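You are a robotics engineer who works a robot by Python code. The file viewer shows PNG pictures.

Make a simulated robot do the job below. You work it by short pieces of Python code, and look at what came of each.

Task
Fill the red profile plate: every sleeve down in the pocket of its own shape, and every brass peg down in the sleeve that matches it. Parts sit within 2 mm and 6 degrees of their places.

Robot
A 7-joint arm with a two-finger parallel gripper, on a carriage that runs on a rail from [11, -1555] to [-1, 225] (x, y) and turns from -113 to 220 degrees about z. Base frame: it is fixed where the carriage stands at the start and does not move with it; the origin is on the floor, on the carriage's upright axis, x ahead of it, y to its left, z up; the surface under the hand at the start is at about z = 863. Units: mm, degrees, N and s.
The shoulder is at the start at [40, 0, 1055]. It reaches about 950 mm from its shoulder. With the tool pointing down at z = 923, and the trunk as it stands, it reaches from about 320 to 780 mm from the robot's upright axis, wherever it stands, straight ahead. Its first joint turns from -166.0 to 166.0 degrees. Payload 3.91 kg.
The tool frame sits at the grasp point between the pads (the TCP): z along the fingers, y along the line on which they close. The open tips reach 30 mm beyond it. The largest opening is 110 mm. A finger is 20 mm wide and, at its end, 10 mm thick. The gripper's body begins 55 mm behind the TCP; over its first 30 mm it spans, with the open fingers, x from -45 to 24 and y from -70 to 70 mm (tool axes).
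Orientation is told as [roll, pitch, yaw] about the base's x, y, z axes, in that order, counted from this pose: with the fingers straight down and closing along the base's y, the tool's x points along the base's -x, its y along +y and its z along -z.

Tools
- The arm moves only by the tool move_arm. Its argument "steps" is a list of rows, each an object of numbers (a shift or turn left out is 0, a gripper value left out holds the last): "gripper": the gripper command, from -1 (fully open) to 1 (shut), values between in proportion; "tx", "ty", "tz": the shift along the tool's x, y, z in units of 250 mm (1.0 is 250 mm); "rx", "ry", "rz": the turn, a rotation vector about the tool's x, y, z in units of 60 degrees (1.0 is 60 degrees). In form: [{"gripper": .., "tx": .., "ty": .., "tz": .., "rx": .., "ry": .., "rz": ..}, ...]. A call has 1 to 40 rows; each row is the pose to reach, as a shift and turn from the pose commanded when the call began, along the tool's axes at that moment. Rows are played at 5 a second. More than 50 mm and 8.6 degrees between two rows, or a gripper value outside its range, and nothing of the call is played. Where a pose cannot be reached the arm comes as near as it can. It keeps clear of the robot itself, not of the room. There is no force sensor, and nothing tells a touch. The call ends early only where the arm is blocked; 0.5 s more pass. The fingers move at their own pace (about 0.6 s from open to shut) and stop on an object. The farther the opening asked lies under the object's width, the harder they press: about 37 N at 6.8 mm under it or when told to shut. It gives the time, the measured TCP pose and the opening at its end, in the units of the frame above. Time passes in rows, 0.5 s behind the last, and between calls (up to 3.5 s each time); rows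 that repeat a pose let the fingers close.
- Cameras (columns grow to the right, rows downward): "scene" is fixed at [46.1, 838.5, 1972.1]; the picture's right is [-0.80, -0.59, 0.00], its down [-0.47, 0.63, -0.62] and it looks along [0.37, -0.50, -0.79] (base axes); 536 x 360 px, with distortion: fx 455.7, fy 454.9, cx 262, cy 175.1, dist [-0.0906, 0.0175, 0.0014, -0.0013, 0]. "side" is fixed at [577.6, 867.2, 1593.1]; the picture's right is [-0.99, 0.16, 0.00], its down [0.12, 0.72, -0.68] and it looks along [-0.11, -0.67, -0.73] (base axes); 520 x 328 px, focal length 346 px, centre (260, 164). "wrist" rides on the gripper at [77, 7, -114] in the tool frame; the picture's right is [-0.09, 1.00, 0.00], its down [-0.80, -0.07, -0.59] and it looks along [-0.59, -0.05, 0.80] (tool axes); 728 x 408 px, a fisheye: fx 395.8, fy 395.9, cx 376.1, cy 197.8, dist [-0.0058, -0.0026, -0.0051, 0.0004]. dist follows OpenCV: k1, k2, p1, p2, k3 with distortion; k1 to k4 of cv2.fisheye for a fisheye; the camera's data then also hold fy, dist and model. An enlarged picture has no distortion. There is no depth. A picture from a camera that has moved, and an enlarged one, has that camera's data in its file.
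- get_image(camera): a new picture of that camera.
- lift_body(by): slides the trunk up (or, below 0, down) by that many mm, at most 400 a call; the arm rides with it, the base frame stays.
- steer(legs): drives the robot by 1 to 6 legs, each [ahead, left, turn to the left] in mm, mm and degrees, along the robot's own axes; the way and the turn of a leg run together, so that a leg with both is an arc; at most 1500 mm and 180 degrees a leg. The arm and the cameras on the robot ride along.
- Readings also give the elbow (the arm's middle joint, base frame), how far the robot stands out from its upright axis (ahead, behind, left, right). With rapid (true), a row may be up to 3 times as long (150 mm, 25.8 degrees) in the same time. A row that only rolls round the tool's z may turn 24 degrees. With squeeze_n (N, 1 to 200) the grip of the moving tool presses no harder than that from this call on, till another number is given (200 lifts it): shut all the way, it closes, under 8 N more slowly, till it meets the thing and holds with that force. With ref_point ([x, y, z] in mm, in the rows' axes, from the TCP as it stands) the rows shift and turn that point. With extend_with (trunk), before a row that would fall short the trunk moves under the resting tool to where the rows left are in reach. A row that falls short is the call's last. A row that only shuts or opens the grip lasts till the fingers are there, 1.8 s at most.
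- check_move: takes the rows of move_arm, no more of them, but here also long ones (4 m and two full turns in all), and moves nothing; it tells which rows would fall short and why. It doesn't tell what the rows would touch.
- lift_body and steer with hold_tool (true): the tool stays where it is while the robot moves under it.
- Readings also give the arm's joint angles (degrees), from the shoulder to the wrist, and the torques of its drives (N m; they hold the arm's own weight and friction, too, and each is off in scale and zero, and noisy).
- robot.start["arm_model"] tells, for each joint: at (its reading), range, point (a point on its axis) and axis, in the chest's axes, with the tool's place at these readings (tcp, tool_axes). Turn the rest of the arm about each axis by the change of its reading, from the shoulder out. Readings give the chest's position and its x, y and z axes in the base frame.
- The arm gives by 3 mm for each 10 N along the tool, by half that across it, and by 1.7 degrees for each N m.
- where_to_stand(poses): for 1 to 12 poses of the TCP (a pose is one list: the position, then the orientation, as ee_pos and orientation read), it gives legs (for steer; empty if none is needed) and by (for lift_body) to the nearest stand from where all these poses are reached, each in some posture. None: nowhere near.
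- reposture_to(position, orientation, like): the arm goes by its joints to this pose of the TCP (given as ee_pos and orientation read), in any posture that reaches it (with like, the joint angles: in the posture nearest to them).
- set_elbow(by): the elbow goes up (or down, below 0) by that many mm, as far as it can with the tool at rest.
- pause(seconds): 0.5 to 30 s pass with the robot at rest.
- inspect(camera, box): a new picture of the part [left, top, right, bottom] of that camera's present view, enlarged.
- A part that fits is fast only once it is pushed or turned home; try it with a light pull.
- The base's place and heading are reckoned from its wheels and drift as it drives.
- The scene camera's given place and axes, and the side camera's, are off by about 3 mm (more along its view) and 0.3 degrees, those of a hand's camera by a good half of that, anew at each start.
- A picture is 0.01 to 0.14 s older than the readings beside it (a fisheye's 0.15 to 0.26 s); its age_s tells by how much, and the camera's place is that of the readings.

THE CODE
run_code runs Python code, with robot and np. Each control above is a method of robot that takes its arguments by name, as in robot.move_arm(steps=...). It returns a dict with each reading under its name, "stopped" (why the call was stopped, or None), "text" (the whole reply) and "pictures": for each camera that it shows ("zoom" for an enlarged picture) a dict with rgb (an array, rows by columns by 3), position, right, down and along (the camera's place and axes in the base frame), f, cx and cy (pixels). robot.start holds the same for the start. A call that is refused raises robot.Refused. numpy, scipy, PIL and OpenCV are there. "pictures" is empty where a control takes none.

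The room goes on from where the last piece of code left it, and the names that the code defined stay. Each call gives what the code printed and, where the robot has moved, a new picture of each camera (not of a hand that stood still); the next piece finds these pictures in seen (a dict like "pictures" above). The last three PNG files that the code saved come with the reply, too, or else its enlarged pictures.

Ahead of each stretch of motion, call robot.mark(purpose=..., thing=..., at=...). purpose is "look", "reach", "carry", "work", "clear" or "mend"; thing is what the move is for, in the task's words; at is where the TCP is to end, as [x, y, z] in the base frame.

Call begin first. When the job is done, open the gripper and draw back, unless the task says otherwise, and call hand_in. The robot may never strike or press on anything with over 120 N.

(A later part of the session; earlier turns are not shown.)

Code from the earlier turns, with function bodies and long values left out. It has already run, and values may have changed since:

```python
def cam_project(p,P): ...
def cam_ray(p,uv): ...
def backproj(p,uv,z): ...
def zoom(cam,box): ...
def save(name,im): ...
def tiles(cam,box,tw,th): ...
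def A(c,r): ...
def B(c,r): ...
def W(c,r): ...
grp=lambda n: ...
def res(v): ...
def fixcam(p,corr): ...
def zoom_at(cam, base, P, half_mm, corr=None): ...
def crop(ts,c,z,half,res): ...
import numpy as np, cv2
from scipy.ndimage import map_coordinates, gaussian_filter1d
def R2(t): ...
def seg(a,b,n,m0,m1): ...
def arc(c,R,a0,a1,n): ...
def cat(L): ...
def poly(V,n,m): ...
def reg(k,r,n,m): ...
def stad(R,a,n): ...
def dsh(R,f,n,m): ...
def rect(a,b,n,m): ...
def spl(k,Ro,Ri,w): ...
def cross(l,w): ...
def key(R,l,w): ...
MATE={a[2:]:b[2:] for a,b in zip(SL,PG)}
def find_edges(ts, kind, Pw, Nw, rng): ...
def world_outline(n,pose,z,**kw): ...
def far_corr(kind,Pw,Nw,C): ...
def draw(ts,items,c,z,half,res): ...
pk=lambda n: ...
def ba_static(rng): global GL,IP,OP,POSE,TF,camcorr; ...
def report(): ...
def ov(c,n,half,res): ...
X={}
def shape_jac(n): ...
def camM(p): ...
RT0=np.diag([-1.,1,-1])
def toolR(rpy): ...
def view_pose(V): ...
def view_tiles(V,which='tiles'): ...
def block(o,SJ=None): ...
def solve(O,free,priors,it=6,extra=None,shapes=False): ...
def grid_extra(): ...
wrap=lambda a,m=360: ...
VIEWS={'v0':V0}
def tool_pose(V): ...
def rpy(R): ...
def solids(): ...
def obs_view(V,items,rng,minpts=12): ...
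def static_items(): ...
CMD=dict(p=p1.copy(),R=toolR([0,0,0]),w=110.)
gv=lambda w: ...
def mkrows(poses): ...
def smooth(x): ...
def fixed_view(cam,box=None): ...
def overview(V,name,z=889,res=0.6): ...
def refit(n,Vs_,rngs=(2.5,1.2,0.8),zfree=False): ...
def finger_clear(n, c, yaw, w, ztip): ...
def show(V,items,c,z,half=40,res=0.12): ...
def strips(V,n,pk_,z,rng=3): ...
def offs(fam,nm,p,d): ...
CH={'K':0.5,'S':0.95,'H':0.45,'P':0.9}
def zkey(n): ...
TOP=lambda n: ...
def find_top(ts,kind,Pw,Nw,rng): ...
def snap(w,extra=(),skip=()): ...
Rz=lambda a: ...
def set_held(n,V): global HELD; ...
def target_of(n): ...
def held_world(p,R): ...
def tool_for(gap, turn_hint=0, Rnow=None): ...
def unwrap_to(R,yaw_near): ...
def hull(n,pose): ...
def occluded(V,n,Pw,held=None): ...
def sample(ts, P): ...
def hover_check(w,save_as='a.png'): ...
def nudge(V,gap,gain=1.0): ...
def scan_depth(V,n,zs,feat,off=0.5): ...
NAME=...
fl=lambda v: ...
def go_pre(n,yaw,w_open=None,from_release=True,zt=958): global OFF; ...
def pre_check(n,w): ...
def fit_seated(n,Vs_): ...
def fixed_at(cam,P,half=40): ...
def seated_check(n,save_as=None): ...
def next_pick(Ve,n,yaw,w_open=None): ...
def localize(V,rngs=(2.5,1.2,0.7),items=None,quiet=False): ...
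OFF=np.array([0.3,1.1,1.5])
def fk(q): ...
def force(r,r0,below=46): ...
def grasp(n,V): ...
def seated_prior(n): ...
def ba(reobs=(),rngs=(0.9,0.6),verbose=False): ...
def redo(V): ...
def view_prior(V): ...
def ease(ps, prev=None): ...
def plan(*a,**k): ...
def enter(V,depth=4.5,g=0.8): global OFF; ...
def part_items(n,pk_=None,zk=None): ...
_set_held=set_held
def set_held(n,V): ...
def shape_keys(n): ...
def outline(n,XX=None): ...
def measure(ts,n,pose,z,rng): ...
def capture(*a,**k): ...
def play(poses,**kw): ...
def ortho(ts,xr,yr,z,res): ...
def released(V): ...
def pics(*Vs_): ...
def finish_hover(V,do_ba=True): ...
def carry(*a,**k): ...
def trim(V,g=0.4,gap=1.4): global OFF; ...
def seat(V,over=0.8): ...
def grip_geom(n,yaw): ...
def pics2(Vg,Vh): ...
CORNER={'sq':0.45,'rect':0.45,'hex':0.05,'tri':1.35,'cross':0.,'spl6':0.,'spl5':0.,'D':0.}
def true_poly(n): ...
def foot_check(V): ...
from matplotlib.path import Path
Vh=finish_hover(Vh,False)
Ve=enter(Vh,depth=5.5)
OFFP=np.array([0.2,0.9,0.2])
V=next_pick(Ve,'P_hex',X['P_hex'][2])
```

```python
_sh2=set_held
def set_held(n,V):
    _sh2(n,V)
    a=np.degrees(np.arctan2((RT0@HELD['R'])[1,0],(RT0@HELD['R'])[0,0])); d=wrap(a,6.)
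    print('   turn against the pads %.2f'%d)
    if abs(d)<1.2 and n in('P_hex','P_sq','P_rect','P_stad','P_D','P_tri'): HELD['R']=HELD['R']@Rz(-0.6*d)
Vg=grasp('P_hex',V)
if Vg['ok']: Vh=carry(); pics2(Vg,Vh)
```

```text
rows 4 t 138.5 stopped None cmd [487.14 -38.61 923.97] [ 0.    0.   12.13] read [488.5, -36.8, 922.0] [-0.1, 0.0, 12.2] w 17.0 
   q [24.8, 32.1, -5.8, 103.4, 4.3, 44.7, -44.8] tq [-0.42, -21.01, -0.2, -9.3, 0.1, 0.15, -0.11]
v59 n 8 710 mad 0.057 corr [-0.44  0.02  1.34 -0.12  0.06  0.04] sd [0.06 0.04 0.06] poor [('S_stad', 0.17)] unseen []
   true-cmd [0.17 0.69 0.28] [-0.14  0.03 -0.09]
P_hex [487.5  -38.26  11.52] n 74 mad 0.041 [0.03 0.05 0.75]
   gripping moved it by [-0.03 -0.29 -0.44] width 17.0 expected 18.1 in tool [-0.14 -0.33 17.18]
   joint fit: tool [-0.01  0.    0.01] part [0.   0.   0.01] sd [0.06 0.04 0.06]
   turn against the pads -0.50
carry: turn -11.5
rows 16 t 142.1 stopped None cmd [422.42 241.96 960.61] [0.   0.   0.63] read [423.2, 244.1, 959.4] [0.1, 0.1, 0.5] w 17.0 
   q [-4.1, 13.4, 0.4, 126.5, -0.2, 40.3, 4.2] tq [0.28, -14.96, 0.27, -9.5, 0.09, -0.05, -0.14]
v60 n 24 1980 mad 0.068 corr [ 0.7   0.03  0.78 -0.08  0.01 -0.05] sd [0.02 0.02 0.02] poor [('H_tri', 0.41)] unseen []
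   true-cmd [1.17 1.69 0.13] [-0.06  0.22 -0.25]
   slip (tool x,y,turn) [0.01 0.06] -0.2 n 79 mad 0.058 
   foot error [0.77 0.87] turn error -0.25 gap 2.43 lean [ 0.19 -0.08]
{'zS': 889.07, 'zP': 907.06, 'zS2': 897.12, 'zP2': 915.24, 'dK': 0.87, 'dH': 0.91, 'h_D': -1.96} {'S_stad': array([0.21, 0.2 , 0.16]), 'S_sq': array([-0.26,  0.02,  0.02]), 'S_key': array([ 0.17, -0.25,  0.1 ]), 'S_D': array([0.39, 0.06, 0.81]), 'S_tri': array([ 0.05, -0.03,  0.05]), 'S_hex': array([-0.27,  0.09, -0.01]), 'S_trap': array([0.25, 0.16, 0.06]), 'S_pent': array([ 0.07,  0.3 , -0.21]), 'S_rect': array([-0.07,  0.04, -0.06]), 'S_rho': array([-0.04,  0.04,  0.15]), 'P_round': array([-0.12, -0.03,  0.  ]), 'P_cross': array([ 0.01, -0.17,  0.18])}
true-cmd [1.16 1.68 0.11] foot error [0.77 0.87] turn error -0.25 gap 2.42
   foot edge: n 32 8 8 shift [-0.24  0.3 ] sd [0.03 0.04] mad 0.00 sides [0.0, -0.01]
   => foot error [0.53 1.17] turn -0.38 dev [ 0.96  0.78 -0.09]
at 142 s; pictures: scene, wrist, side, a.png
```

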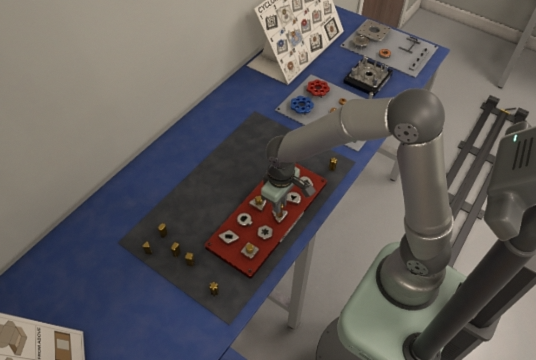

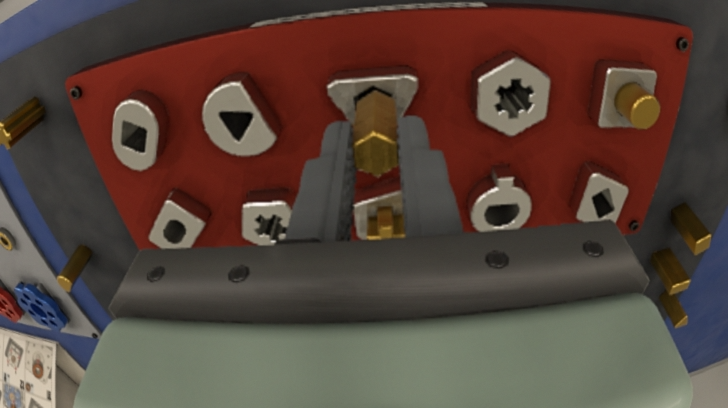

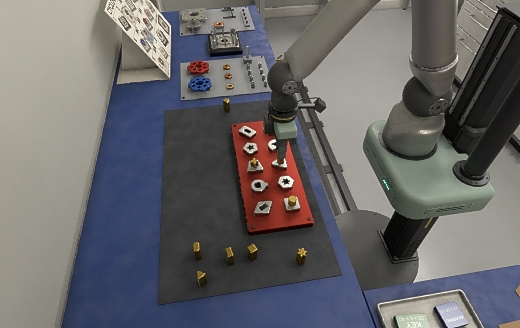

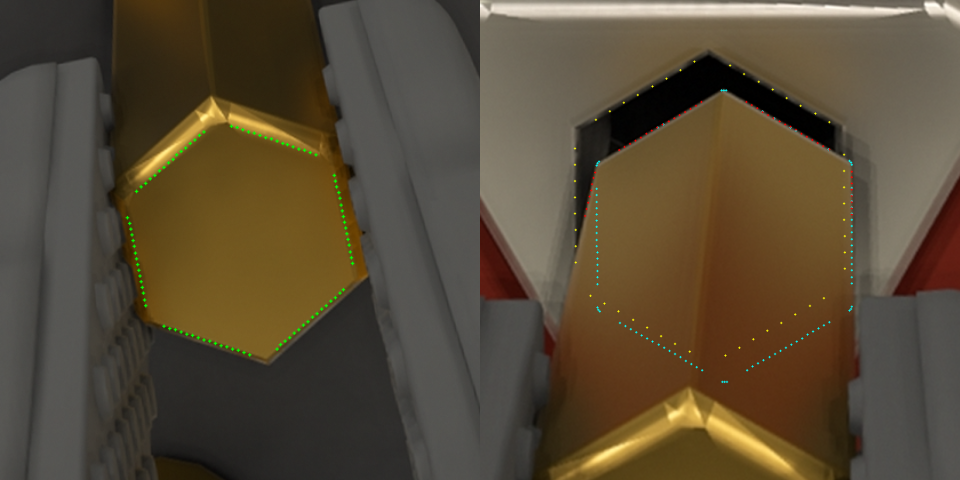

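```python
_fh=finish_hover
def finish_hover(V,do_ba=True):
    V=_fh(V,do_ba); e=V['res']
    if 'foot' in e: e['err']=e['err']-0.12*e['R'][:2,0]
    return V
Vh['res']['err']=Vh['res']['err']+[0.12,0]
def approach(Vh_):
    global Vh,Ve
    Vh=Vh_; e=Vh['res']; dev=(e['p']-CMD['p']-OFFP)[:2]
    if np.linalg.norm(dev)>0.9:
        Vh=trim(Vh); e=Vh['res']
        if np.linalg.norm(e['err'])>1.0: save('a.png',Vh['im2']); print('still off'); return
    Ve=enter(Vh,depth=5.5)
    save('a.png',np.hstack([cv2.resize(Vh['im2'],(420,420),interpolation=cv2.INTER_AREA),Ve['im'][170:590,150:570]]))
approach(Vh)
```

```text
correction [-0.08 -0.7 ]
rows 2 t 142.7 stopped None cmd [422.35 241.26 959.53] [0.   0.   0.63] read [422.6, 243.5, 957.5] [0.1, 0.2, 0.5] w 17.0 
   q [-3.9, 13.6, 0.4, 126.6, -0.1, 40.0, 4.0] tq [0.31, -14.96, 0.25, -9.63, 0.11, 0.03, -0.12]
v61 n 23 1907 mad 0.056 corr [-1.22  1.27 -0.23 -0.08 -0.05  0.02] sd [0.02 0.02 0.02] poor [('H_tri', 0.43)] unseen ['S_trap']
   true-cmd [ 0.67  2.08 -0.04] [-0.06  0.19 -0.22]
   slip (tool x,y,turn) [-0.   -0.01] -0.96 n 60 mad 0.070 
   foot error [0.23 0.56] turn error -0.22 gap 1.19 lean [ 0.16 -0.07]
true-cmd [ 0.67  2.08 -0.04] foot error [0.23 0.56] turn error -0.22 gap 1.19
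   foot edge: n 32 8 8 shift [-0.22  0.31] sd [0.03 0.04] mad 0.00 sides [-0.0, 0.0]
   => foot error [0.01 0.88] turn -0.90 dev [ 0.47  1.18 -0.24]
correction [-0.04 -0.64]
rows 5 t 144.0 stopped None cmd [422.31 240.61 952.7 ] [0.   0.   1.53] read [422.3, 242.7, 951.0] [0.0, 0.2, 1.6] w 17.0 
   q [-3.8, 14.3, 0.5, 127.0, -0.1, 38.8, 3.0] tq [-0.31, -14.13, -0.07, -9.41, -0.11, 0.51, -0.04]
v62 n 21 1683 mad 0.048 corr [-0.03  0.91  1.26 -0.1  -0.03  0.05] sd [0.02 0.02 0.02] poor [] unseen ['H_tri']
   true-cmd [0.37 1.39 0.62] [ 0.02  0.17 -0.17]
   slip (tool x,y,turn) [0.   0.04] -0.3 n 78 mad 0.064 
   foot error [-0.08 -0.68] turn error 0.72 gap -4.99 lean [ 0.14 -0.15]
   force [ 1.6   1.15 -0.56] in True
at 144 s; pictures: scene, wrist, side, a.png
```

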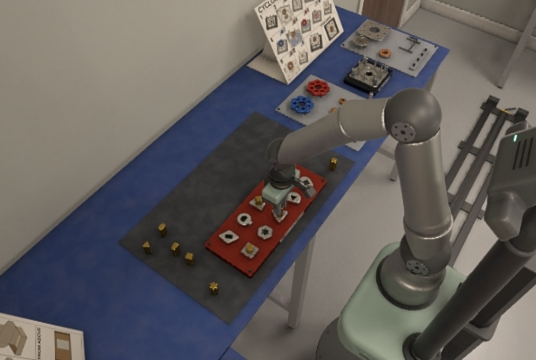

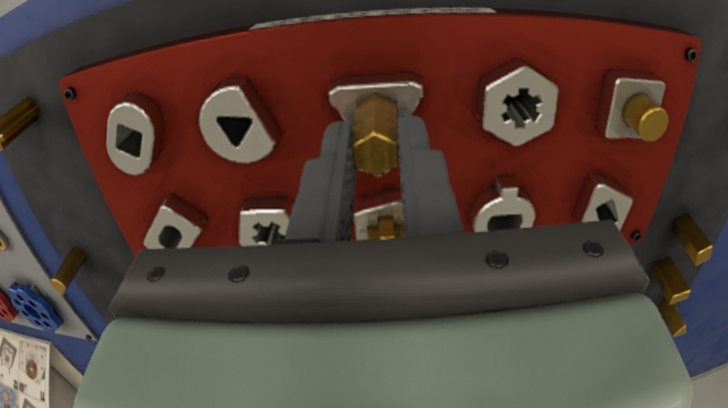

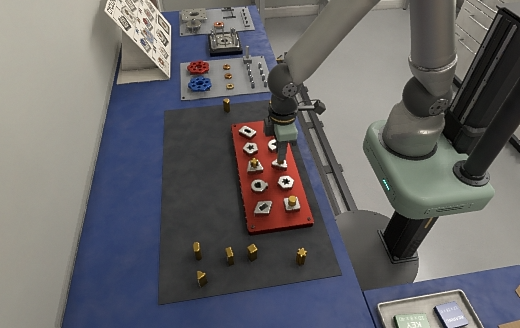

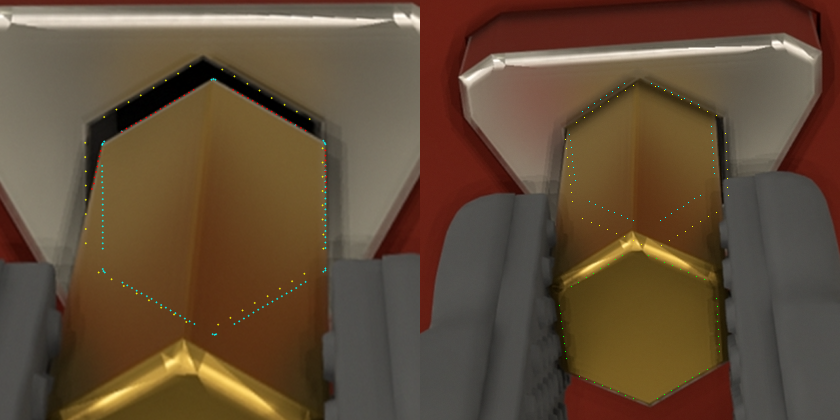

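```python
def finish_hover(V,do_ba=True):
    e=V['res']; e['slip'][2]=np.clip(e['slip'][2],-.4,.4) if abs(e['slip'][2])<1.3 else e['slip'][2]
    V=_fh(V,do_ba)
    if 'foot' in e: e['err']=e['err']-0.12*e['R'][:2,0]
    return V
OFFP=np.array([0.25,1.05,0.2])
V=next_pick(Ve,'P_spl5',X['P_spl5'][2]+72-90)
```

```text
seat: side shift [0.38 0.52]
rows 5 t 145.2 stopped None cmd [422.69 241.13 931.31] [0.   0.   1.53] read [423.2, 243.8, 931.0] [0.0, 0.3, 1.6] w 17.0 
   q [-3.9, 16.9, 0.5, 127.7, -0.3, 35.6, 3.2] tq [-0.7, -14.99, 0.29, -8.37, -0.02, -0.04, -0.07]
   force at the floor [-0.12  0.39  2.53] reading above the aim by -0.3
P_spl5 yaw -12.9 width 19.5 clear (74.2, 'S_stad')
rows 1 t 145.8 stopped None cmd [422.69 241.13 931.31] [0.   0.   1.53] read [423.5, 243.1, 929.5] [0.0, 0.2, 1.6] w 28.1 
   q [-3.9, 17.0, 0.5, 127.7, -0.3, 35.3, 3.2] tq [0.2, -14.75, 0.3, -8.7, 0.1, 0.13, -0.19]
rows 12 t 148.5 stopped None cmd [398.6  -13.53 944.96] [  0.     0.   -12.87] read [398.6, -12.8, 943.0] [0.1, 0.0, -13.0] w 33.4 
   q [22.9, 20.2, -11.0, 120.1, 6.1, 40.2, -24.9] tq [-0.81, -16.68, -0.46, -9.24, -0.03, -0.05, -0.09]
v63 n 10 898 mad 0.074 corr [ 1.29  0.33  1.61 -0.1  -0.05  0.1 ] sd [0.07 0.05 0.06] poor [('S_rect', 0.2)] unseen []
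   true-cmd [ 0.69 -0.68 -0.42] [ 0.12 -0.08 -0.16]
P_spl5 [398.66 -13.54   5.25] n 85 mad 0.098 [0.04 0.05 0.32]
   part moved by [ 0.02 -0.01  0.13]
P_hex top z 915.29 +- 0.10 off [ 0.4  -0.09] turn 0.06 n 174
at 149 s; pictures: scene, wrist, side, b.png
```

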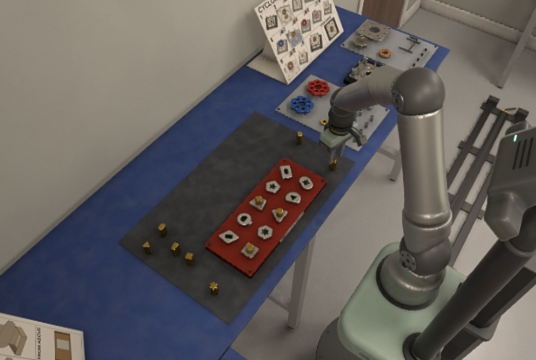

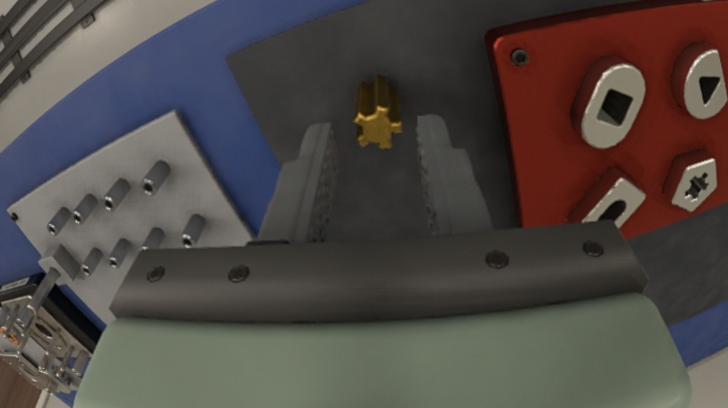

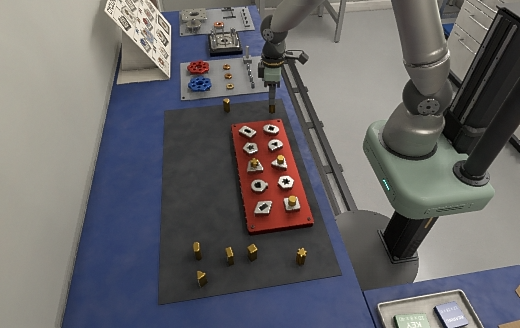

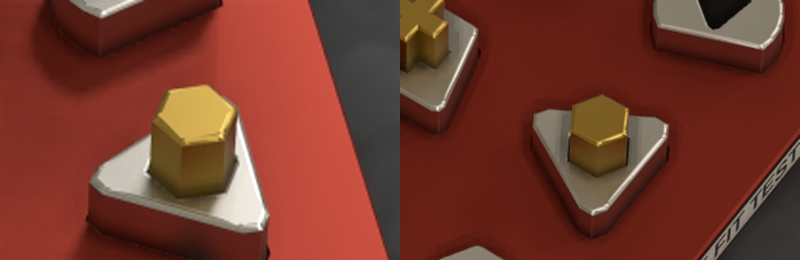

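```python
Vg=grasp('P_spl5',V)
if Vg['ok']: Vh=carry(); pics2(Vg,Vh)
```

```text
rows 4 t 150.0 stopped None cmd [398.47 -12.97 923.96] [  0.     0.   -12.87] read [398.6, -11.4, 924.1] [0.0, -0.1, -13.0] w 19.6 
   q [23.2, 22.3, -10.5, 121.0, 6.8, 37.2, -25.5] tq [-0.7, -16.84, -0.17, -8.37, 0.03, 0.09, -0.11]
v64 n 9 818 mad 0.071 corr [ 1.14 -0.02 -0.15 -0.22  0.    0.11] sd [0.07 0.04 0.05] poor [('S_rect', 0.18)] unseen []
   true-cmd [ 0.26 -0.09  0.74] [ 0.06 -0.08 -0.1 ]
P_spl5 [398.92 -13.43   5.07] n 83 mad 0.138 [0.04 0.05 0.35]
   gripping moved it by [ 0.25  0.1  -0.18] width 19.6 expected 19.5 in tool [-0.24 -0.34 17.64]
   joint fit: tool [ 0.01 -0.01 -0.01] part [0.   0.   0.05] sd [0.07 0.04 0.05]
   turn against the pads 0.09
carry: turn -5.0
rows 14 t 152.9 stopped None cmd [494.87 172.71 961.05] [  0.     0.   -17.87] read [496.5, 174.4, 960.4] [0.0, 0.1, -17.8] w 19.6 
   q [0.7, 22.1, -5.2, 113.1, 2.8, 45.1, 10.5] tq [0.78, -18.01, -0.01, -9.82, 0.09, 0.07, -0.13]
v65 n 14 1469 mad 0.071 corr [ 0.44  0.97  0.86 -0.1   0.23  0.05] sd [0.03 0.02 0.02] poor [('S_D', 0.3), ('P_cross', 0.29)] unseen ['H_pent']
   true-cmd [0.84 1.26 1.11] [-0.06  0.21 -0.09]
   slip (tool x,y,turn) [ 0.01 -0.07] -0.3 n 80 mad 0.162 
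   foot error [0.26 0.18] turn error -0.09 gap 3.41 lean [0.31 0.03]
{'zS': 889.07, 'zP': 907.06, 'zS2': 897.11, 'zP2': 915.21, 'dK': 0.88, 'dH': 0.9, 'h_D': -1.97} {'S_stad': array([0.2 , 0.22, 0.18]), 'S_sq': array([-0.26,  0.02,  0.01]), 'S_key': array([ 0.17, -0.24,  0.12]), 'S_D': array([0.4 , 0.09, 0.77]), 'S_tri': array([ 0.05, -0.04,  0.05]), 'S_hex': array([-0.27,  0.09, -0.  ]), 'S_trap': array([ 0.23,  0.34, -0.  ]), 'S_pent': array([ 0.07,  0.29, -0.2 ]), 'S_rect': array([-0.08,  0.04, -0.05]), 'S_rho': array([-0.04,  0.03,  0.16]), 'P_round': array([-0.12, -0.  ,  0.  ]), 'P_hex': array([-0.03, -0.12,  0.36]), 'P_cross': array([-0.23,  0.06,  0.33])}
true-cmd [0.77 1.3  1.13] foot error [0.23 0.22] turn error -0.10 gap 3.43
   foot edge: n 29 8 8 shift [-0.45 -0.27] sd [0.04 0.04] mad 0.06 sides [0.05, 0.08]
   => foot error [-0.23 -0.05] turn -0.31 dev [0.52 0.25 0.93]
at 153 s; pictures: scene, wrist, side, a.png
```

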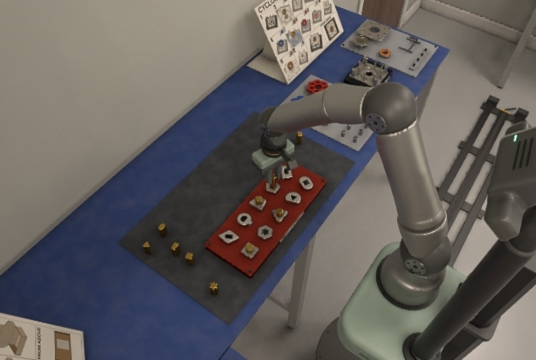

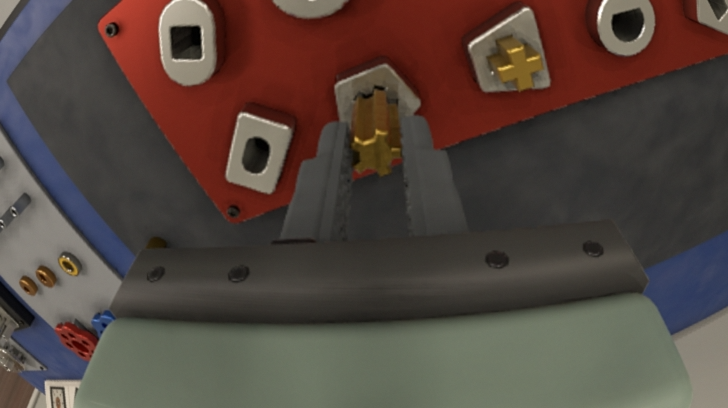

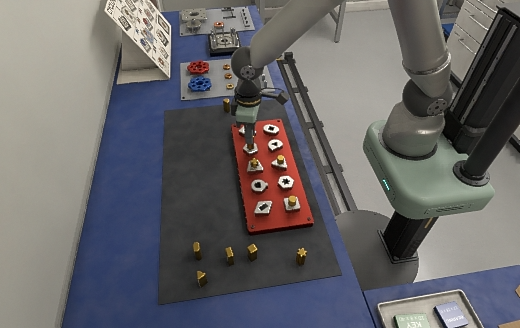

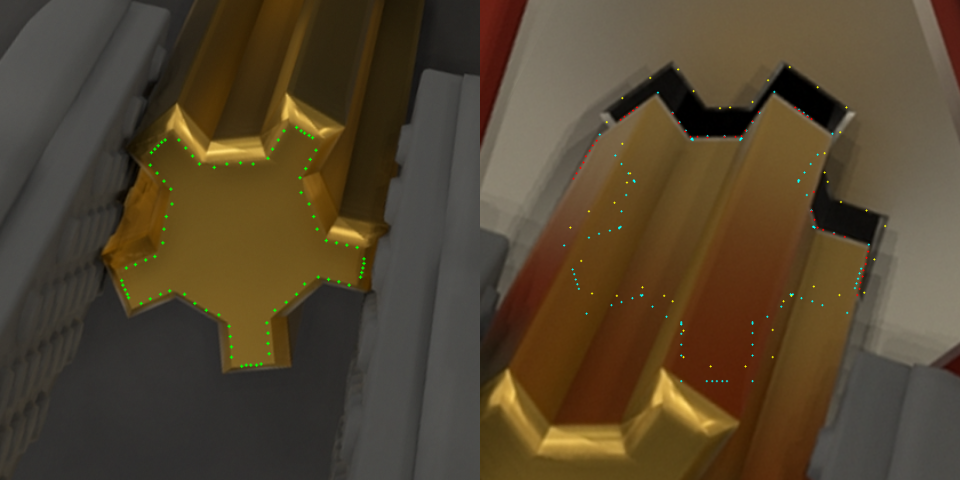

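```python
Vh['res']['eth']=-0.15; approach(Vh)
```

```text
correction [0.22 0.14]
rows 5 t 154.2 stopped None cmd [495.09 172.84 952.67] [  0.     0.   -17.87] read [495.1, 174.8, 952.3] [0.0, 0.1, -17.8] w 19.6 
   q [0.7, 22.9, -5.1, 113.3, 2.9, 44.0, 10.4] tq [-0.11, -17.54, 0.12, -9.86, 0.1, 0.0, -0.11]
v66 n 14 1404 mad 0.056 corr [ 0.9  -0.18 -0.62 -0.06  0.07  0.09] sd [0.03 0.02 0.02] poor [('S_D', 0.3)] unseen ['H_pent']
   true-cmd [0.68 0.85 0.75] [-0.05  0.19 -0.08]
   slip (tool x,y,turn) [ 0.08 -0.09] 0.01 n 80 mad 0.142 
   foot error [ 0.34 -0.09] turn error -0.09 gap -5.32 lean [0.29 0.03]
   force [-0.31 -0.21  0.8 ] in True
at 154 s; pictures: scene, wrist, side, a.png
```

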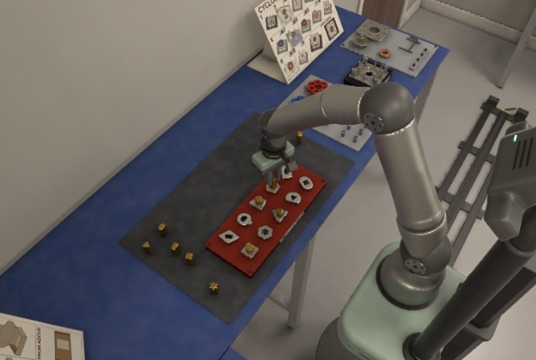

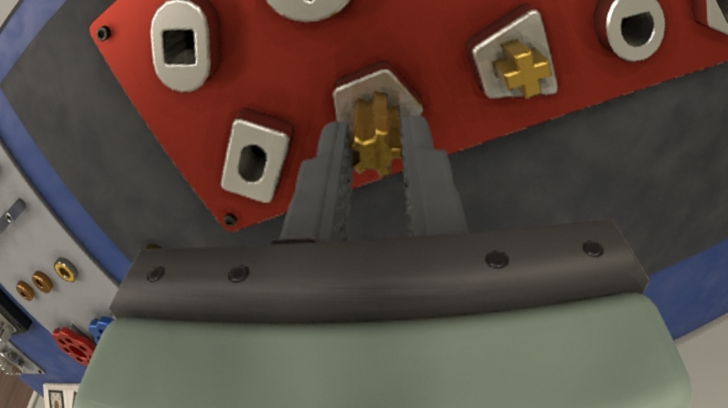

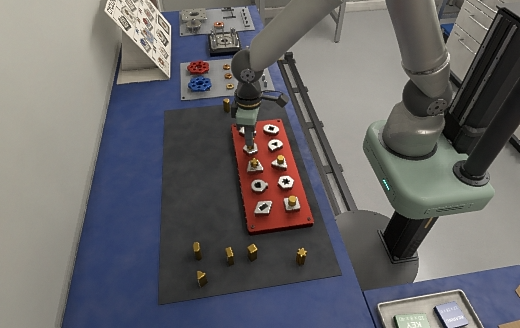

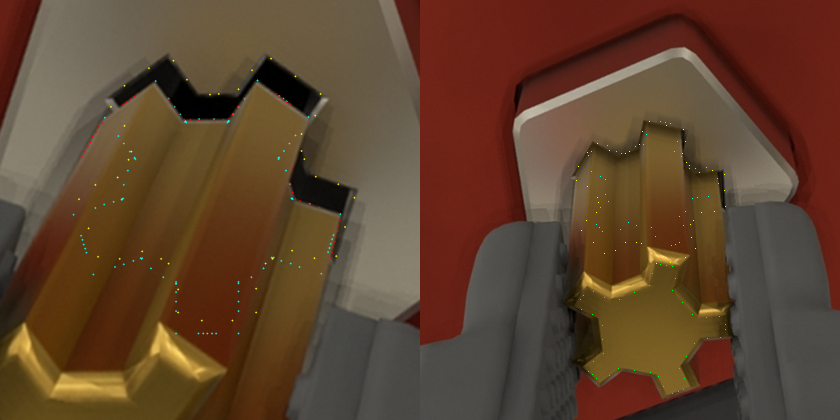

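```python
V=next_pick(Ve,'P_D',X['P_D'][2]-90)
```

```text
seat: side shift [-0.11  0.16]
rows 5 t 155.4 stopped None cmd [494.98 173.   931.74] [  0.     0.   -17.87] read [494.4, 174.2, 931.2] [0.0, 0.1, -17.8] w 19.6 
   q [0.9, 24.9, -4.9, 114.3, 3.3, 41.0, 10.1] tq [0.47, -16.35, 0.47, -8.47, 0.18, -0.02, -0.15]
   force at the floor [-0.34 -0.55  4.61] reading above the aim by -0.5
P_D yaw -49.1 width 16.4 clear (99, None)
rows 1 t 156.0 stopped None cmd [494.98 173.   931.74] [  0.     0.   -17.87] read [495.1, 173.8, 930.4] [0.1, 0.1, -17.8] w 30.8 
   q [1.0, 25.0, -4.9, 114.3, 3.3, 40.9, 10.0] tq [-0.41, -18.38, -0.34, -9.49, 0.06, 0.12, -0.05]
rows 12 t 158.6 stopped None cmd [543.17 -45.3  944.96] [  0.     0.   -49.11] read [543.4, -44.1, 943.7] [0.0, 0.0, -49.0] w 30.8 
   q [17.3, 37.3, -13.9, 90.8, 10.5, 53.0, 14.3] tq [0.25, -22.72, -1.06, -10.5, 0.11, -0.06, -0.14]
v67 n 1 113 mad 0.024 corr [ 0.97 -0.02  2.39 -0.09  0.02  0.04] sd [0.33 0.14 0.09] poor [] unseen []
   true-cmd [0.5  0.75 1.89] [ 0.06 -0.16 -0.01]
P_D [544.69 -43.39  41.64] n 84 mad 0.045 [0.04 0.04 0.96]
   part moved by [-0.25 -0.35  0.75]
P_spl5 top z 914.66 +- 0.12 off [-0.12 -0.38] turn -0.66 n 158
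at 159 s; pictures: scene, wrist, side, b.png
```

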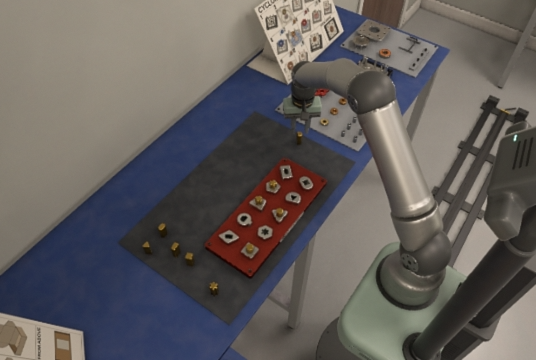

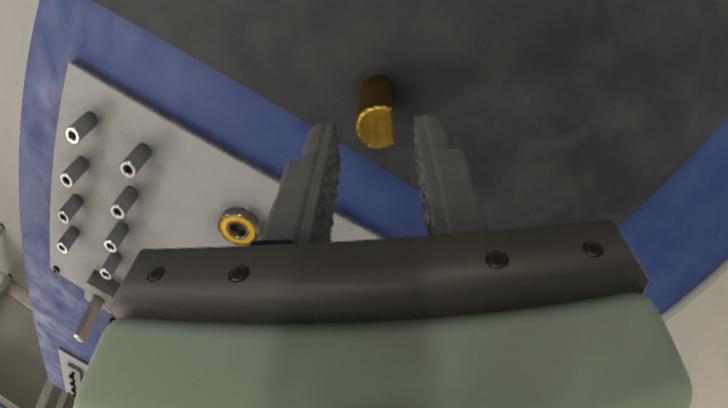

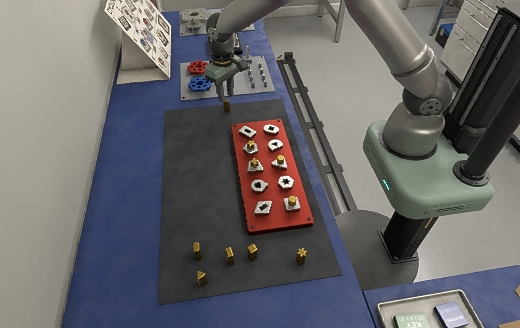

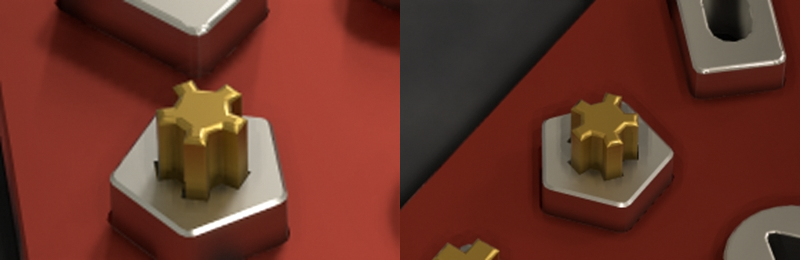

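```python
d_=np.array([0.25,0.35,-0.75]); X['P_D']=X['P_D']+d_; V['res']['p']=V['res']['p']+[0.25,0.35,0]
Vg=grasp('P_D',V)
if Vg['ok']: Vh=carry(); pics2(Vg,Vh)
```

```text
rows 4 t 159.9 stopped None cmd [543.   -45.36 923.96] [  0.     0.   -49.11] read [543.4, -43.8, 921.9] [0.1, -0.1, -49.0] w 15.4 
   q [17.6, 39.0, -13.5, 91.6, 11.0, 50.5, 13.8] tq [-0.72, -23.05, -1.38, -10.53, 0.02, 0.09, -0.07]
v68 n 1 100 mad 0.020 corr [ 1.46 -0.13 -0.14 -0.1   0.04  0.04] sd [0.34 0.15 0.09] poor [] unseen []
   true-cmd [ 0.62  0.66 -0.49] [ 0.03 -0.19  0.02]
P_D [545.17 -43.29  35.05] n 70 mad 0.067 [0.06 0.05 1.25]
   gripping moved it by [ 0.23 -0.24 -5.84] width 15.4 expected 16.4 in tool [ 0.1   2.09 16.41]
   joint fit: tool [-0.01 -0.01 -0.01] part [-0.    0.   -0.15] sd [0.34 0.14 0.09]
   turn against the pads -0.02
carry: turn 145.6
rows 27 t 165.4 stopped None cmd [496.18 312.08 959.82] [ 0.    0.   96.49] read [497.0, 313.0, 959.5] [0.1, 0.0, 96.6] w 15.4 
   q [5.3, 24.6, 21.3, 111.2, -12.0, 46.4, -73.9] tq [0.18, -18.8, 1.71, -10.22, 0.02, 0.01, -0.08]
v69 n 10 726 mad 0.041 corr [-1.94 -1.51  1.56  0.01 -0.11  0.13] sd [0.04 0.04 0.03] poor [('S_tri', 0.45), ('S_rho', 0.41), ('H_key', 0.22)] unseen []
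   true-cmd [0.01 0.04 1.78] [ 0.03  0.07 -0.03]
   slip (tool x,y,turn) [ 0.24 -0.24] 0.68 n 54 mad 0.077 
   foot error [-0.21 -1.27] turn error -0.03 gap 4.08 lean [-0.03  0.25]
{'zS': 889.07, 'zP': 907.06, 'zS2': 897.11, 'zP2': 915.2, 'dK': 0.88, 'dH': 0.9, 'h_D': -1.97} {'S_stad': array([0.21, 0.23, 0.19]), 'S_sq': array([-0.25,  0.02,  0.02]), 'S_key': array([ 0.16, -0.25,  0.14]), 'S_D': array([0.4 , 0.1 , 0.74]), 'S_tri': array([-0.55, -0.01,  0.03]), 'S_hex': array([-0.27,  0.09, -0.  ]), 'S_trap': array([0.24, 0.37, 0.07]), 'S_pent': array([ 0.07,  0.29, -0.2 ]), 'S_rect': array([-0.08,  0.04, -0.06]), 'S_rho': array([-0.04,  0.04,  0.14]), 'P_round': array([-0.12,  0.  ,  0.  ]), 'P_hex': array([ 0.57, -0.15,  0.38]), 'P_cross': array([-0.23,  0.03,  0.29]), 'P_spl5': array([ 0.12, -0.04, -0.04])}
true-cmd [0.01 0.04 1.76] foot error [-0.21 -1.27] turn error -0.04 gap 4.07
   foot edge: n 33 8 8 shift [ 0.46 -0.17] sd [0.04 0.04] mad 0.05 sides [-0.06, -0.6]
   => foot error [ 0.25 -1.44] turn 0.24 dev [-0.24 -1.01  1.56]
at 165 s; pictures: scene, wrist, side, a.png
```

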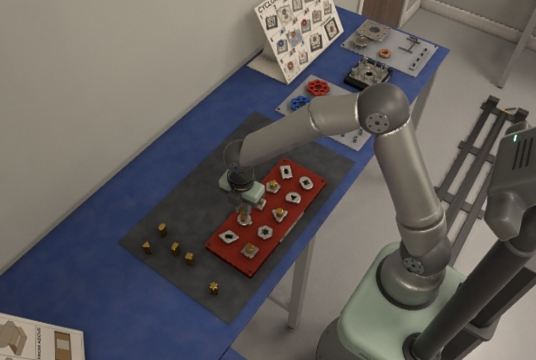

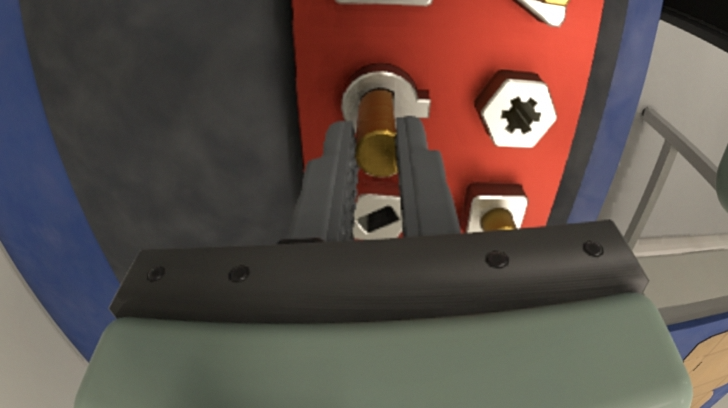

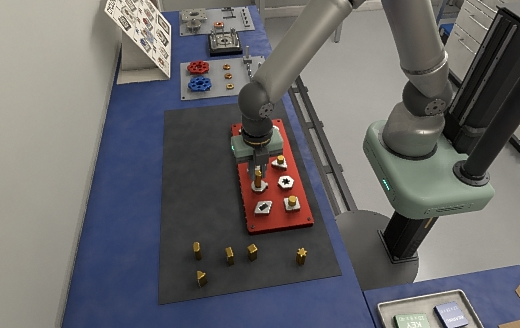

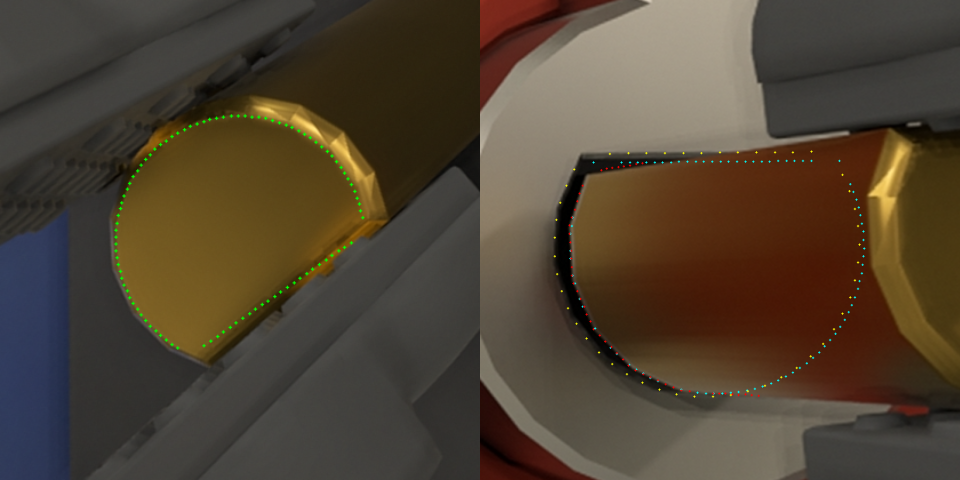

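```python
p,R=tool_pose(Vg); th=rpy(R)[2]+90; X['P_D_g'][2]=th
for rng in (0.9,0.5):
    O=obs_view(Vg,[('P_D','P_D_g','zP')],rng); solve(O,['P_D_g'],{'P_D_g':(X['P_D_g'].copy(),np.r_[2,2,0.001])})
Vg['O']=[o for o in Vg['O'] if o['pk']!='P_D_g']; Vg['items']=[it for it in Vg['items'] if it[1]!='P_D_g']
print(X['P_D_g'],HELD['t']); HELD['t']=R.T@(np.r_[X['P_D_g'][:2],X['zP'][0]]-p); HELD['R']=R.T@Rz(th); print(HELD['t'])
Vh['res']['slip']=np.zeros(3); Vh=finish_hover(Vh,False); im_before=Vh['im2']
def trim(V,g=0.4,gap=1.4):
    global OFF
    e=V['res']; dev=e['p']-CMD['p']-OFFP
    turn=-e['eth'] if abs(e['eth'])>0.4 else 0
    lat=-(e['err']-(1-g)*dev[:2])-((Rz(turn)-np.eye(3))@CMD['R']@HELD['t'])[:2]; gap0=e['gap']-0.7*dev[2]; OFF=OFFP+g*dev*[1,1,0]
    print('correction',lat,turn); dz=min(gap-gap0,0)
    fs=(0.75,1) if abs(turn)<2 else (0.45,0.9,1)
    r=play([(CMD['p']+np.r_[lat,dz]*f,Rz(turn*f)@CMD['R'],0.) for f in fs])
    return finish_hover(hover_check(r['gripper_width'],None),False)
robot.mark(purpose='carry',thing=NAME['P_D'],at=fl(CMD['p']+[0,1,-28.5]))
Vh=trim(Vh,g=0.6,gap=1.8); save('a.png',np.hstack([im_before,Vh['im2']]))
```

```text
[545.18 -43.26  40.91] [ 0.1   2.11 16.41]
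[ 0.11  2.14 16.4 ]
true-cmd [0.01 0.04 1.76] foot error [-0.24 -1.28] turn error 5.96 gap 4.08
   foot edge: n 31 8 8 shift [ 0.45 -0.18] sd [0.04 0.04] mad 0.03 sides [-0.01, 0.02]
   => foot error [ 0.21 -1.46] turn 5.96 dev [-0.24 -1.01  1.56]
correction [-0.26  0.71] -5.964956893070081
rows 3 t 166.1 stopped None cmd [495.92 312.79 958.64] [ 0.    0.   90.52] read [495.7, 313.0, 958.0] [0.1, 0.0, 90.8] w 15.4 
   q [4.2, 24.4, 20.0, 111.3, -11.3, 46.2, -68.7] tq [-0.65, -18.77, 1.67, -10.0, 0.12, -0.04, -0.14]
v70 n 9 581 mad 0.126 corr [-1.32 -2.23  0.5  -0.15 -0.1   1.06] sd [0.04 0.04 0.04] poor [('S_hex', 0.19), ('H_rho', 0.26), ('K_plate', 0.2)] unseen ['P_round']
   true-cmd [-0.18 -0.19  0.75] [0.02 0.19 1.34]
   slip (tool x,y,turn) [ 0.21 -0.46] -0.51 n 53 mad 0.093 
   foot error [-0.71 -0.75] turn error 1.37 gap 1.88 lean [-0.02  0.37]
true-cmd [-0.18 -0.19  0.75] foot error [-0.71 -0.75] turn error 1.37 gap 1.88
   foot edge: n 31 8 8 shift [ 0.46 -0.23] sd [0.04 0.04] mad 0.03 sides [-0.0, 0.02]
   => foot error [-0.25 -0.98] turn 1.09 dev [-0.43 -1.24  0.55]
at 166 s; pictures: scene, wrist, side, a.png
```

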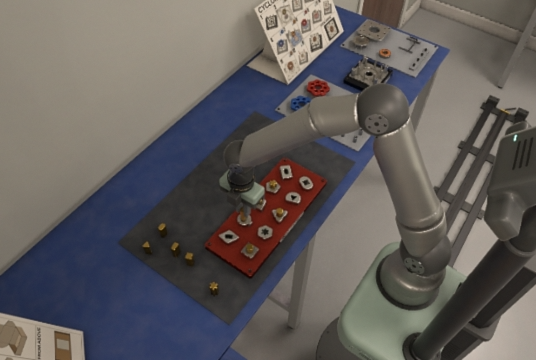

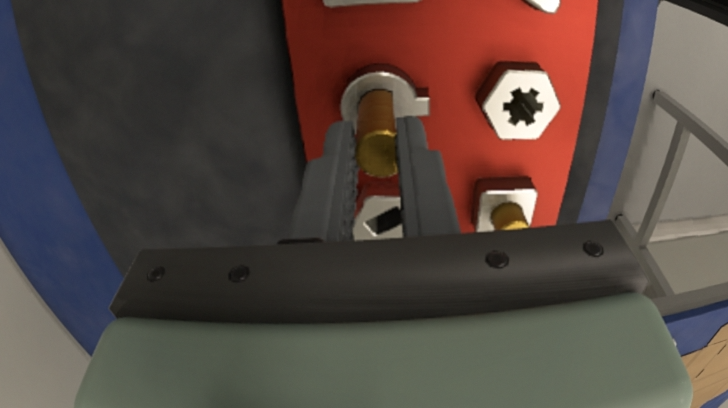

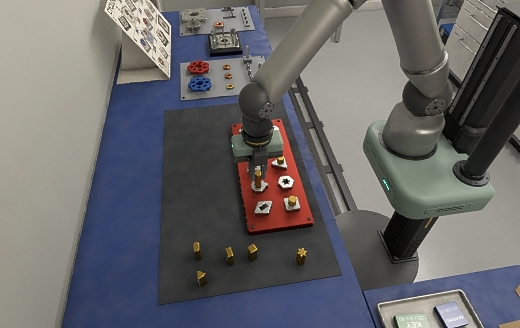

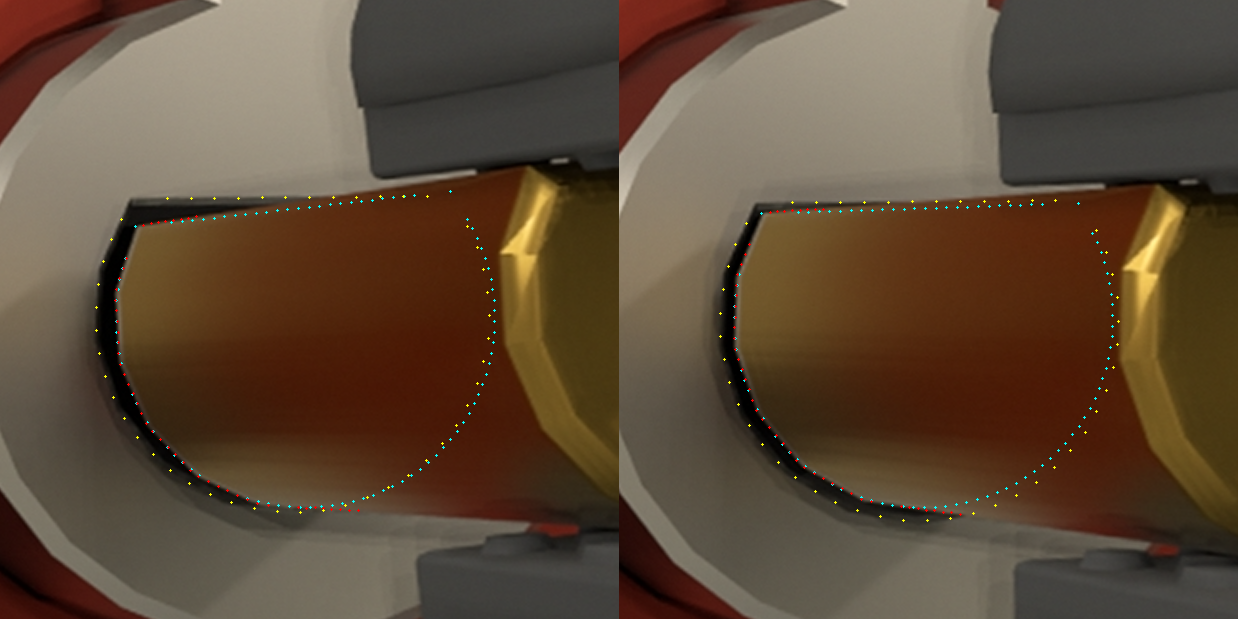

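```python
del VIEWS[Vh['key']]
robot.pause(seconds=0.5)
OFF=np.array([0,0.1,0.3]); Vh=finish_hover(hover_check(15.4,None),False); save('a.png',Vh['im2'])
```

```text
v71 n 9 675 mad 0.025 corr [-1.13 -2.43  0.32 -0.03 -0.08 -0.03] sd [0.03 0.03 0.03] poor [] unseen ['P_round']
   true-cmd [-0.2  -0.25  0.66] [0.03 0.07 0.21]
   slip (tool x,y,turn) [ 0.18 -0.49] -0.22 n 55 mad 0.111 
   foot error [-0.76 -0.64] turn error 0.24 gap 1.79 lean [-0.    0.25]
true-cmd [-0.2  -0.25  0.66] foot error [-0.76 -0.64] turn error 0.24 gap 1.79
   foot edge: n 31 8 8 shift [ 0.44 -0.24] sd [0.04 0.04] mad 0.03 sides [-0.0, 0.01]
   => foot error [-0.33 -0.88] turn 0.08 dev [-0.45 -1.3   0.46]
at 167 s; pictures: scene, wrist, side, a.png
```

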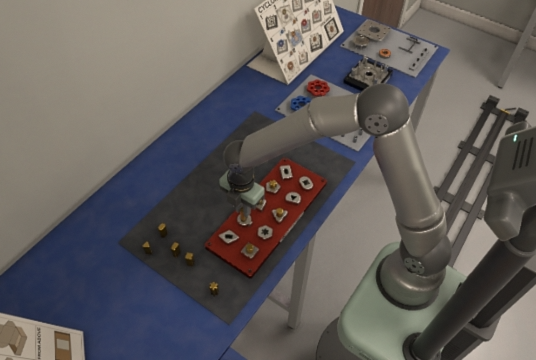

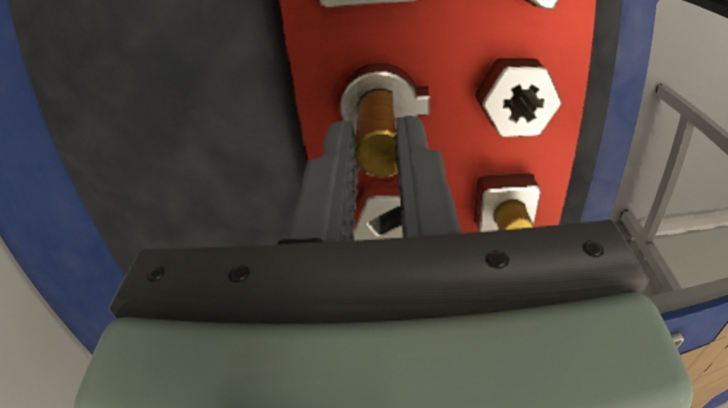

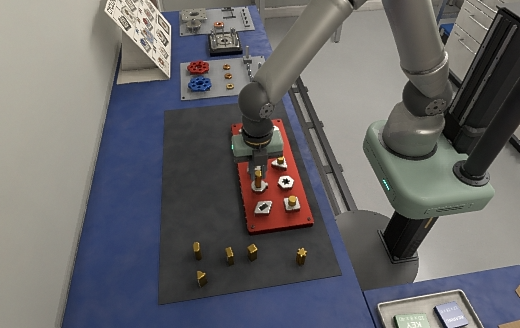

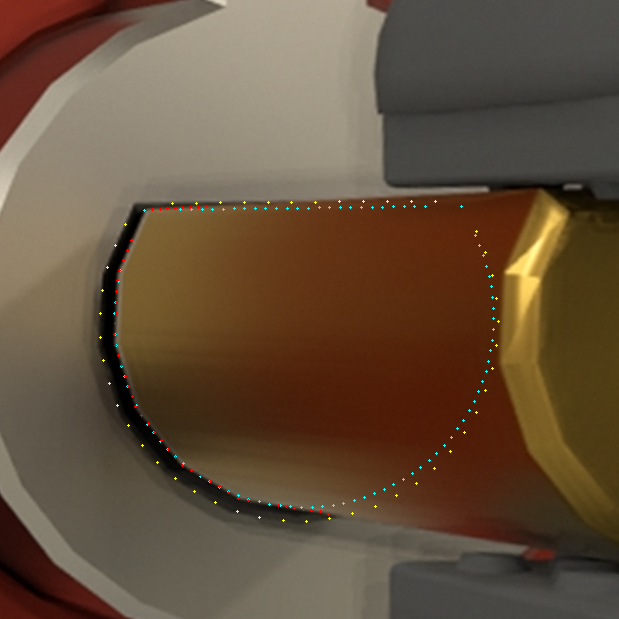

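```python
OFFP_std=OFFP.copy(); OFFP=np.array([0.0,0.1,0.3]); Ve=enter(Vh,depth=5.5); pics(Ve)
```

```text
correction [0.29 0.69]
rows 5 t 167.8 stopped None cmd [496.2  313.48 951.56] [ 0.    0.   90.52] read [496.4, 314.4, 950.8] [0.0, 0.0, 90.8] w 15.4 
   q [3.8, 25.3, 19.8, 111.5, -11.8, 45.2, -68.2] tq [-0.96, -18.14, 1.72, -9.88, 0.01, -0.07, -0.09]
v72 n 8 586 mad 0.031 corr [-0.09 -2.49  0.55 -0.1  -0.01  0.05] sd [0.04 0.04 0.03] poor [('S_key', 0.37)] unseen ['H_key']
   true-cmd [0.15 0.53 0.76] [0.07 0.07 0.18]
   slip (tool x,y,turn) [ 0.22 -0.44] -1.2 n 47 mad 0.093 
   foot error [-0.16  0.83] turn error 0.20 gap -5.18 lean [0.04 0.25]
   force [-0.28  0.28  1.14] in True
at 168 s; pictures: scene, wrist, side, a.png
```

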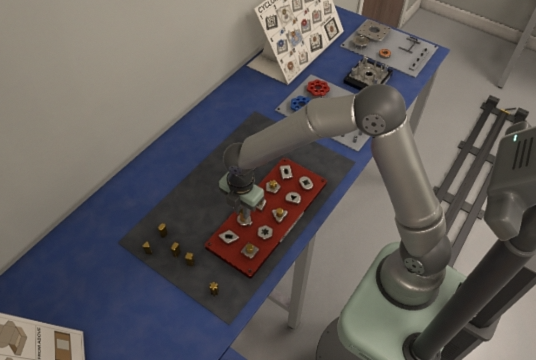

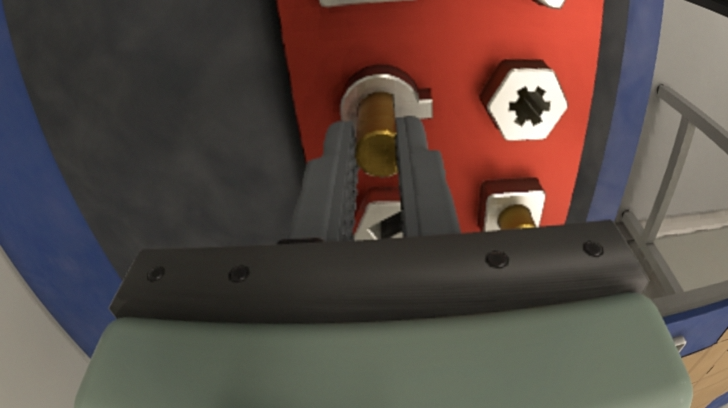

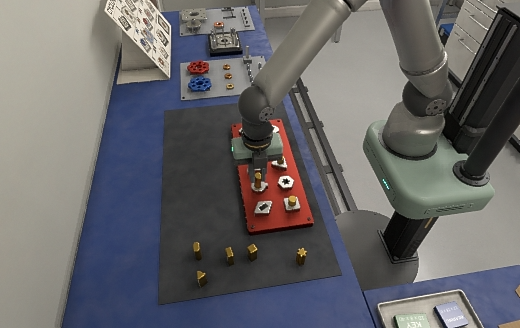

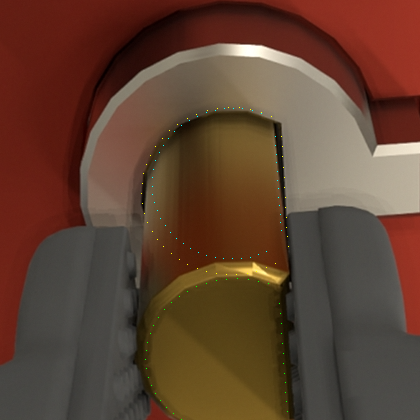

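```python
def set_held(n,V):
    p,R=tool_pose(V); yaw=rpy(R)[2]; rel=X[n+'_0'][2]-yaw; rel=rel-wrap(rel,6. if n=='P_spl5' else 30.)
    print('   free fit turn against the pads %.2f'%(X[n][2]-yaw-rel))
    if abs(X[n][2]-yaw-rel)>1.0:
        X[n][2]=yaw+rel
        for rng in (0.9,0.5): solve(obs_view(V,part_items(n),rng),[n],{n:(X[n].copy(),np.r_[2,2,0.001])})
    O=V['O']+obs_view(V,part_items(n),0.5); sd=solve(O,[V['key'],n],{V['key']:view_prior(V),n:(np.r_[X[n][:2],yaw+rel],np.r_[3,3,0.3])},it=4)
    print('   in-hand turn %.2f'%(X[n][2]-yaw-rel),'sd',sd[V['key']][:3]); _set_held(n,V)
    V['im']=show(V,part_items(n,n,'zP'),X[n],X['zP'][0],half=18,res=0.0858)[:420,:420]
V=next_pick(Ve,'P_tri',X['P_tri'][2]-90); OFFP=OFFP_std.copy()
```

```text
seat: side shift [-0.15 -0.31]
rows 5 t 168.9 stopped None cmd [496.06 313.17 930.4 ] [ 0.    0.   90.52] read [495.6, 314.8, 930.5] [0.0, 0.0, 90.8] w 15.4 
   q [3.2, 27.3, 19.1, 112.4, -12.8, 42.4, -67.3] tq [0.4, -16.57, 1.79, -7.94, 0.04, -0.12, -0.11]
   force at the floor [-0.3   0.24  6.28] reading above the aim by 0.1
P_tri yaw 92.6 width 17.5 clear (39.8, 'P_rect')
rows 1 t 169.5 stopped None cmd [496.06 313.17 930.4 ] [ 0.    0.   90.52] read [494.7, 314.8, 929.2] [0.1, -0.1, 90.6] w 26.6 
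   q [3.2, 27.3, 19.1, 112.4, -12.8, 42.3, -67.1] tq [0.16, -18.5, 2.13, -9.3, 0.03, -0.02, -0.12]
rows 13 t 172.6 stopped None cmd [648.49 537.15 944.96] [ 0.    0.   92.58] read [648.7, 537.4, 943.8] [0.2, -0.1, 92.6] w 30.7 
   q [-20.4, 57.9, 17.7, 52.1, -15.5, 72.1, -57.6] tq [-0.51, -28.17, 2.5, -12.29, 0.07, 0.19, -0.08]
v73 n 3 295 mad 0.144 corr [ 0.05 -2.14 -0.34 -0.09  0.11  0.1 ] sd [0.07 0.07 0.05] poor [('P_sq', 0.49), ('P_rect', 0.29)] unseen []
   true-cmd [ 0.46  0.76 -1.45] [ 0.51  0.11 -0.03]
P_tri [651.55 538.38 182.66] n 95 mad 0.030 [0.03 0.04 0.38]
   part moved by [0.16 0.16 0.09]
P_D top z 914.52 +- 0.11 off [ 0.11 -0.11] turn -0.08 n 178
at 173 s; pictures: scene, wrist, side, b.png
```

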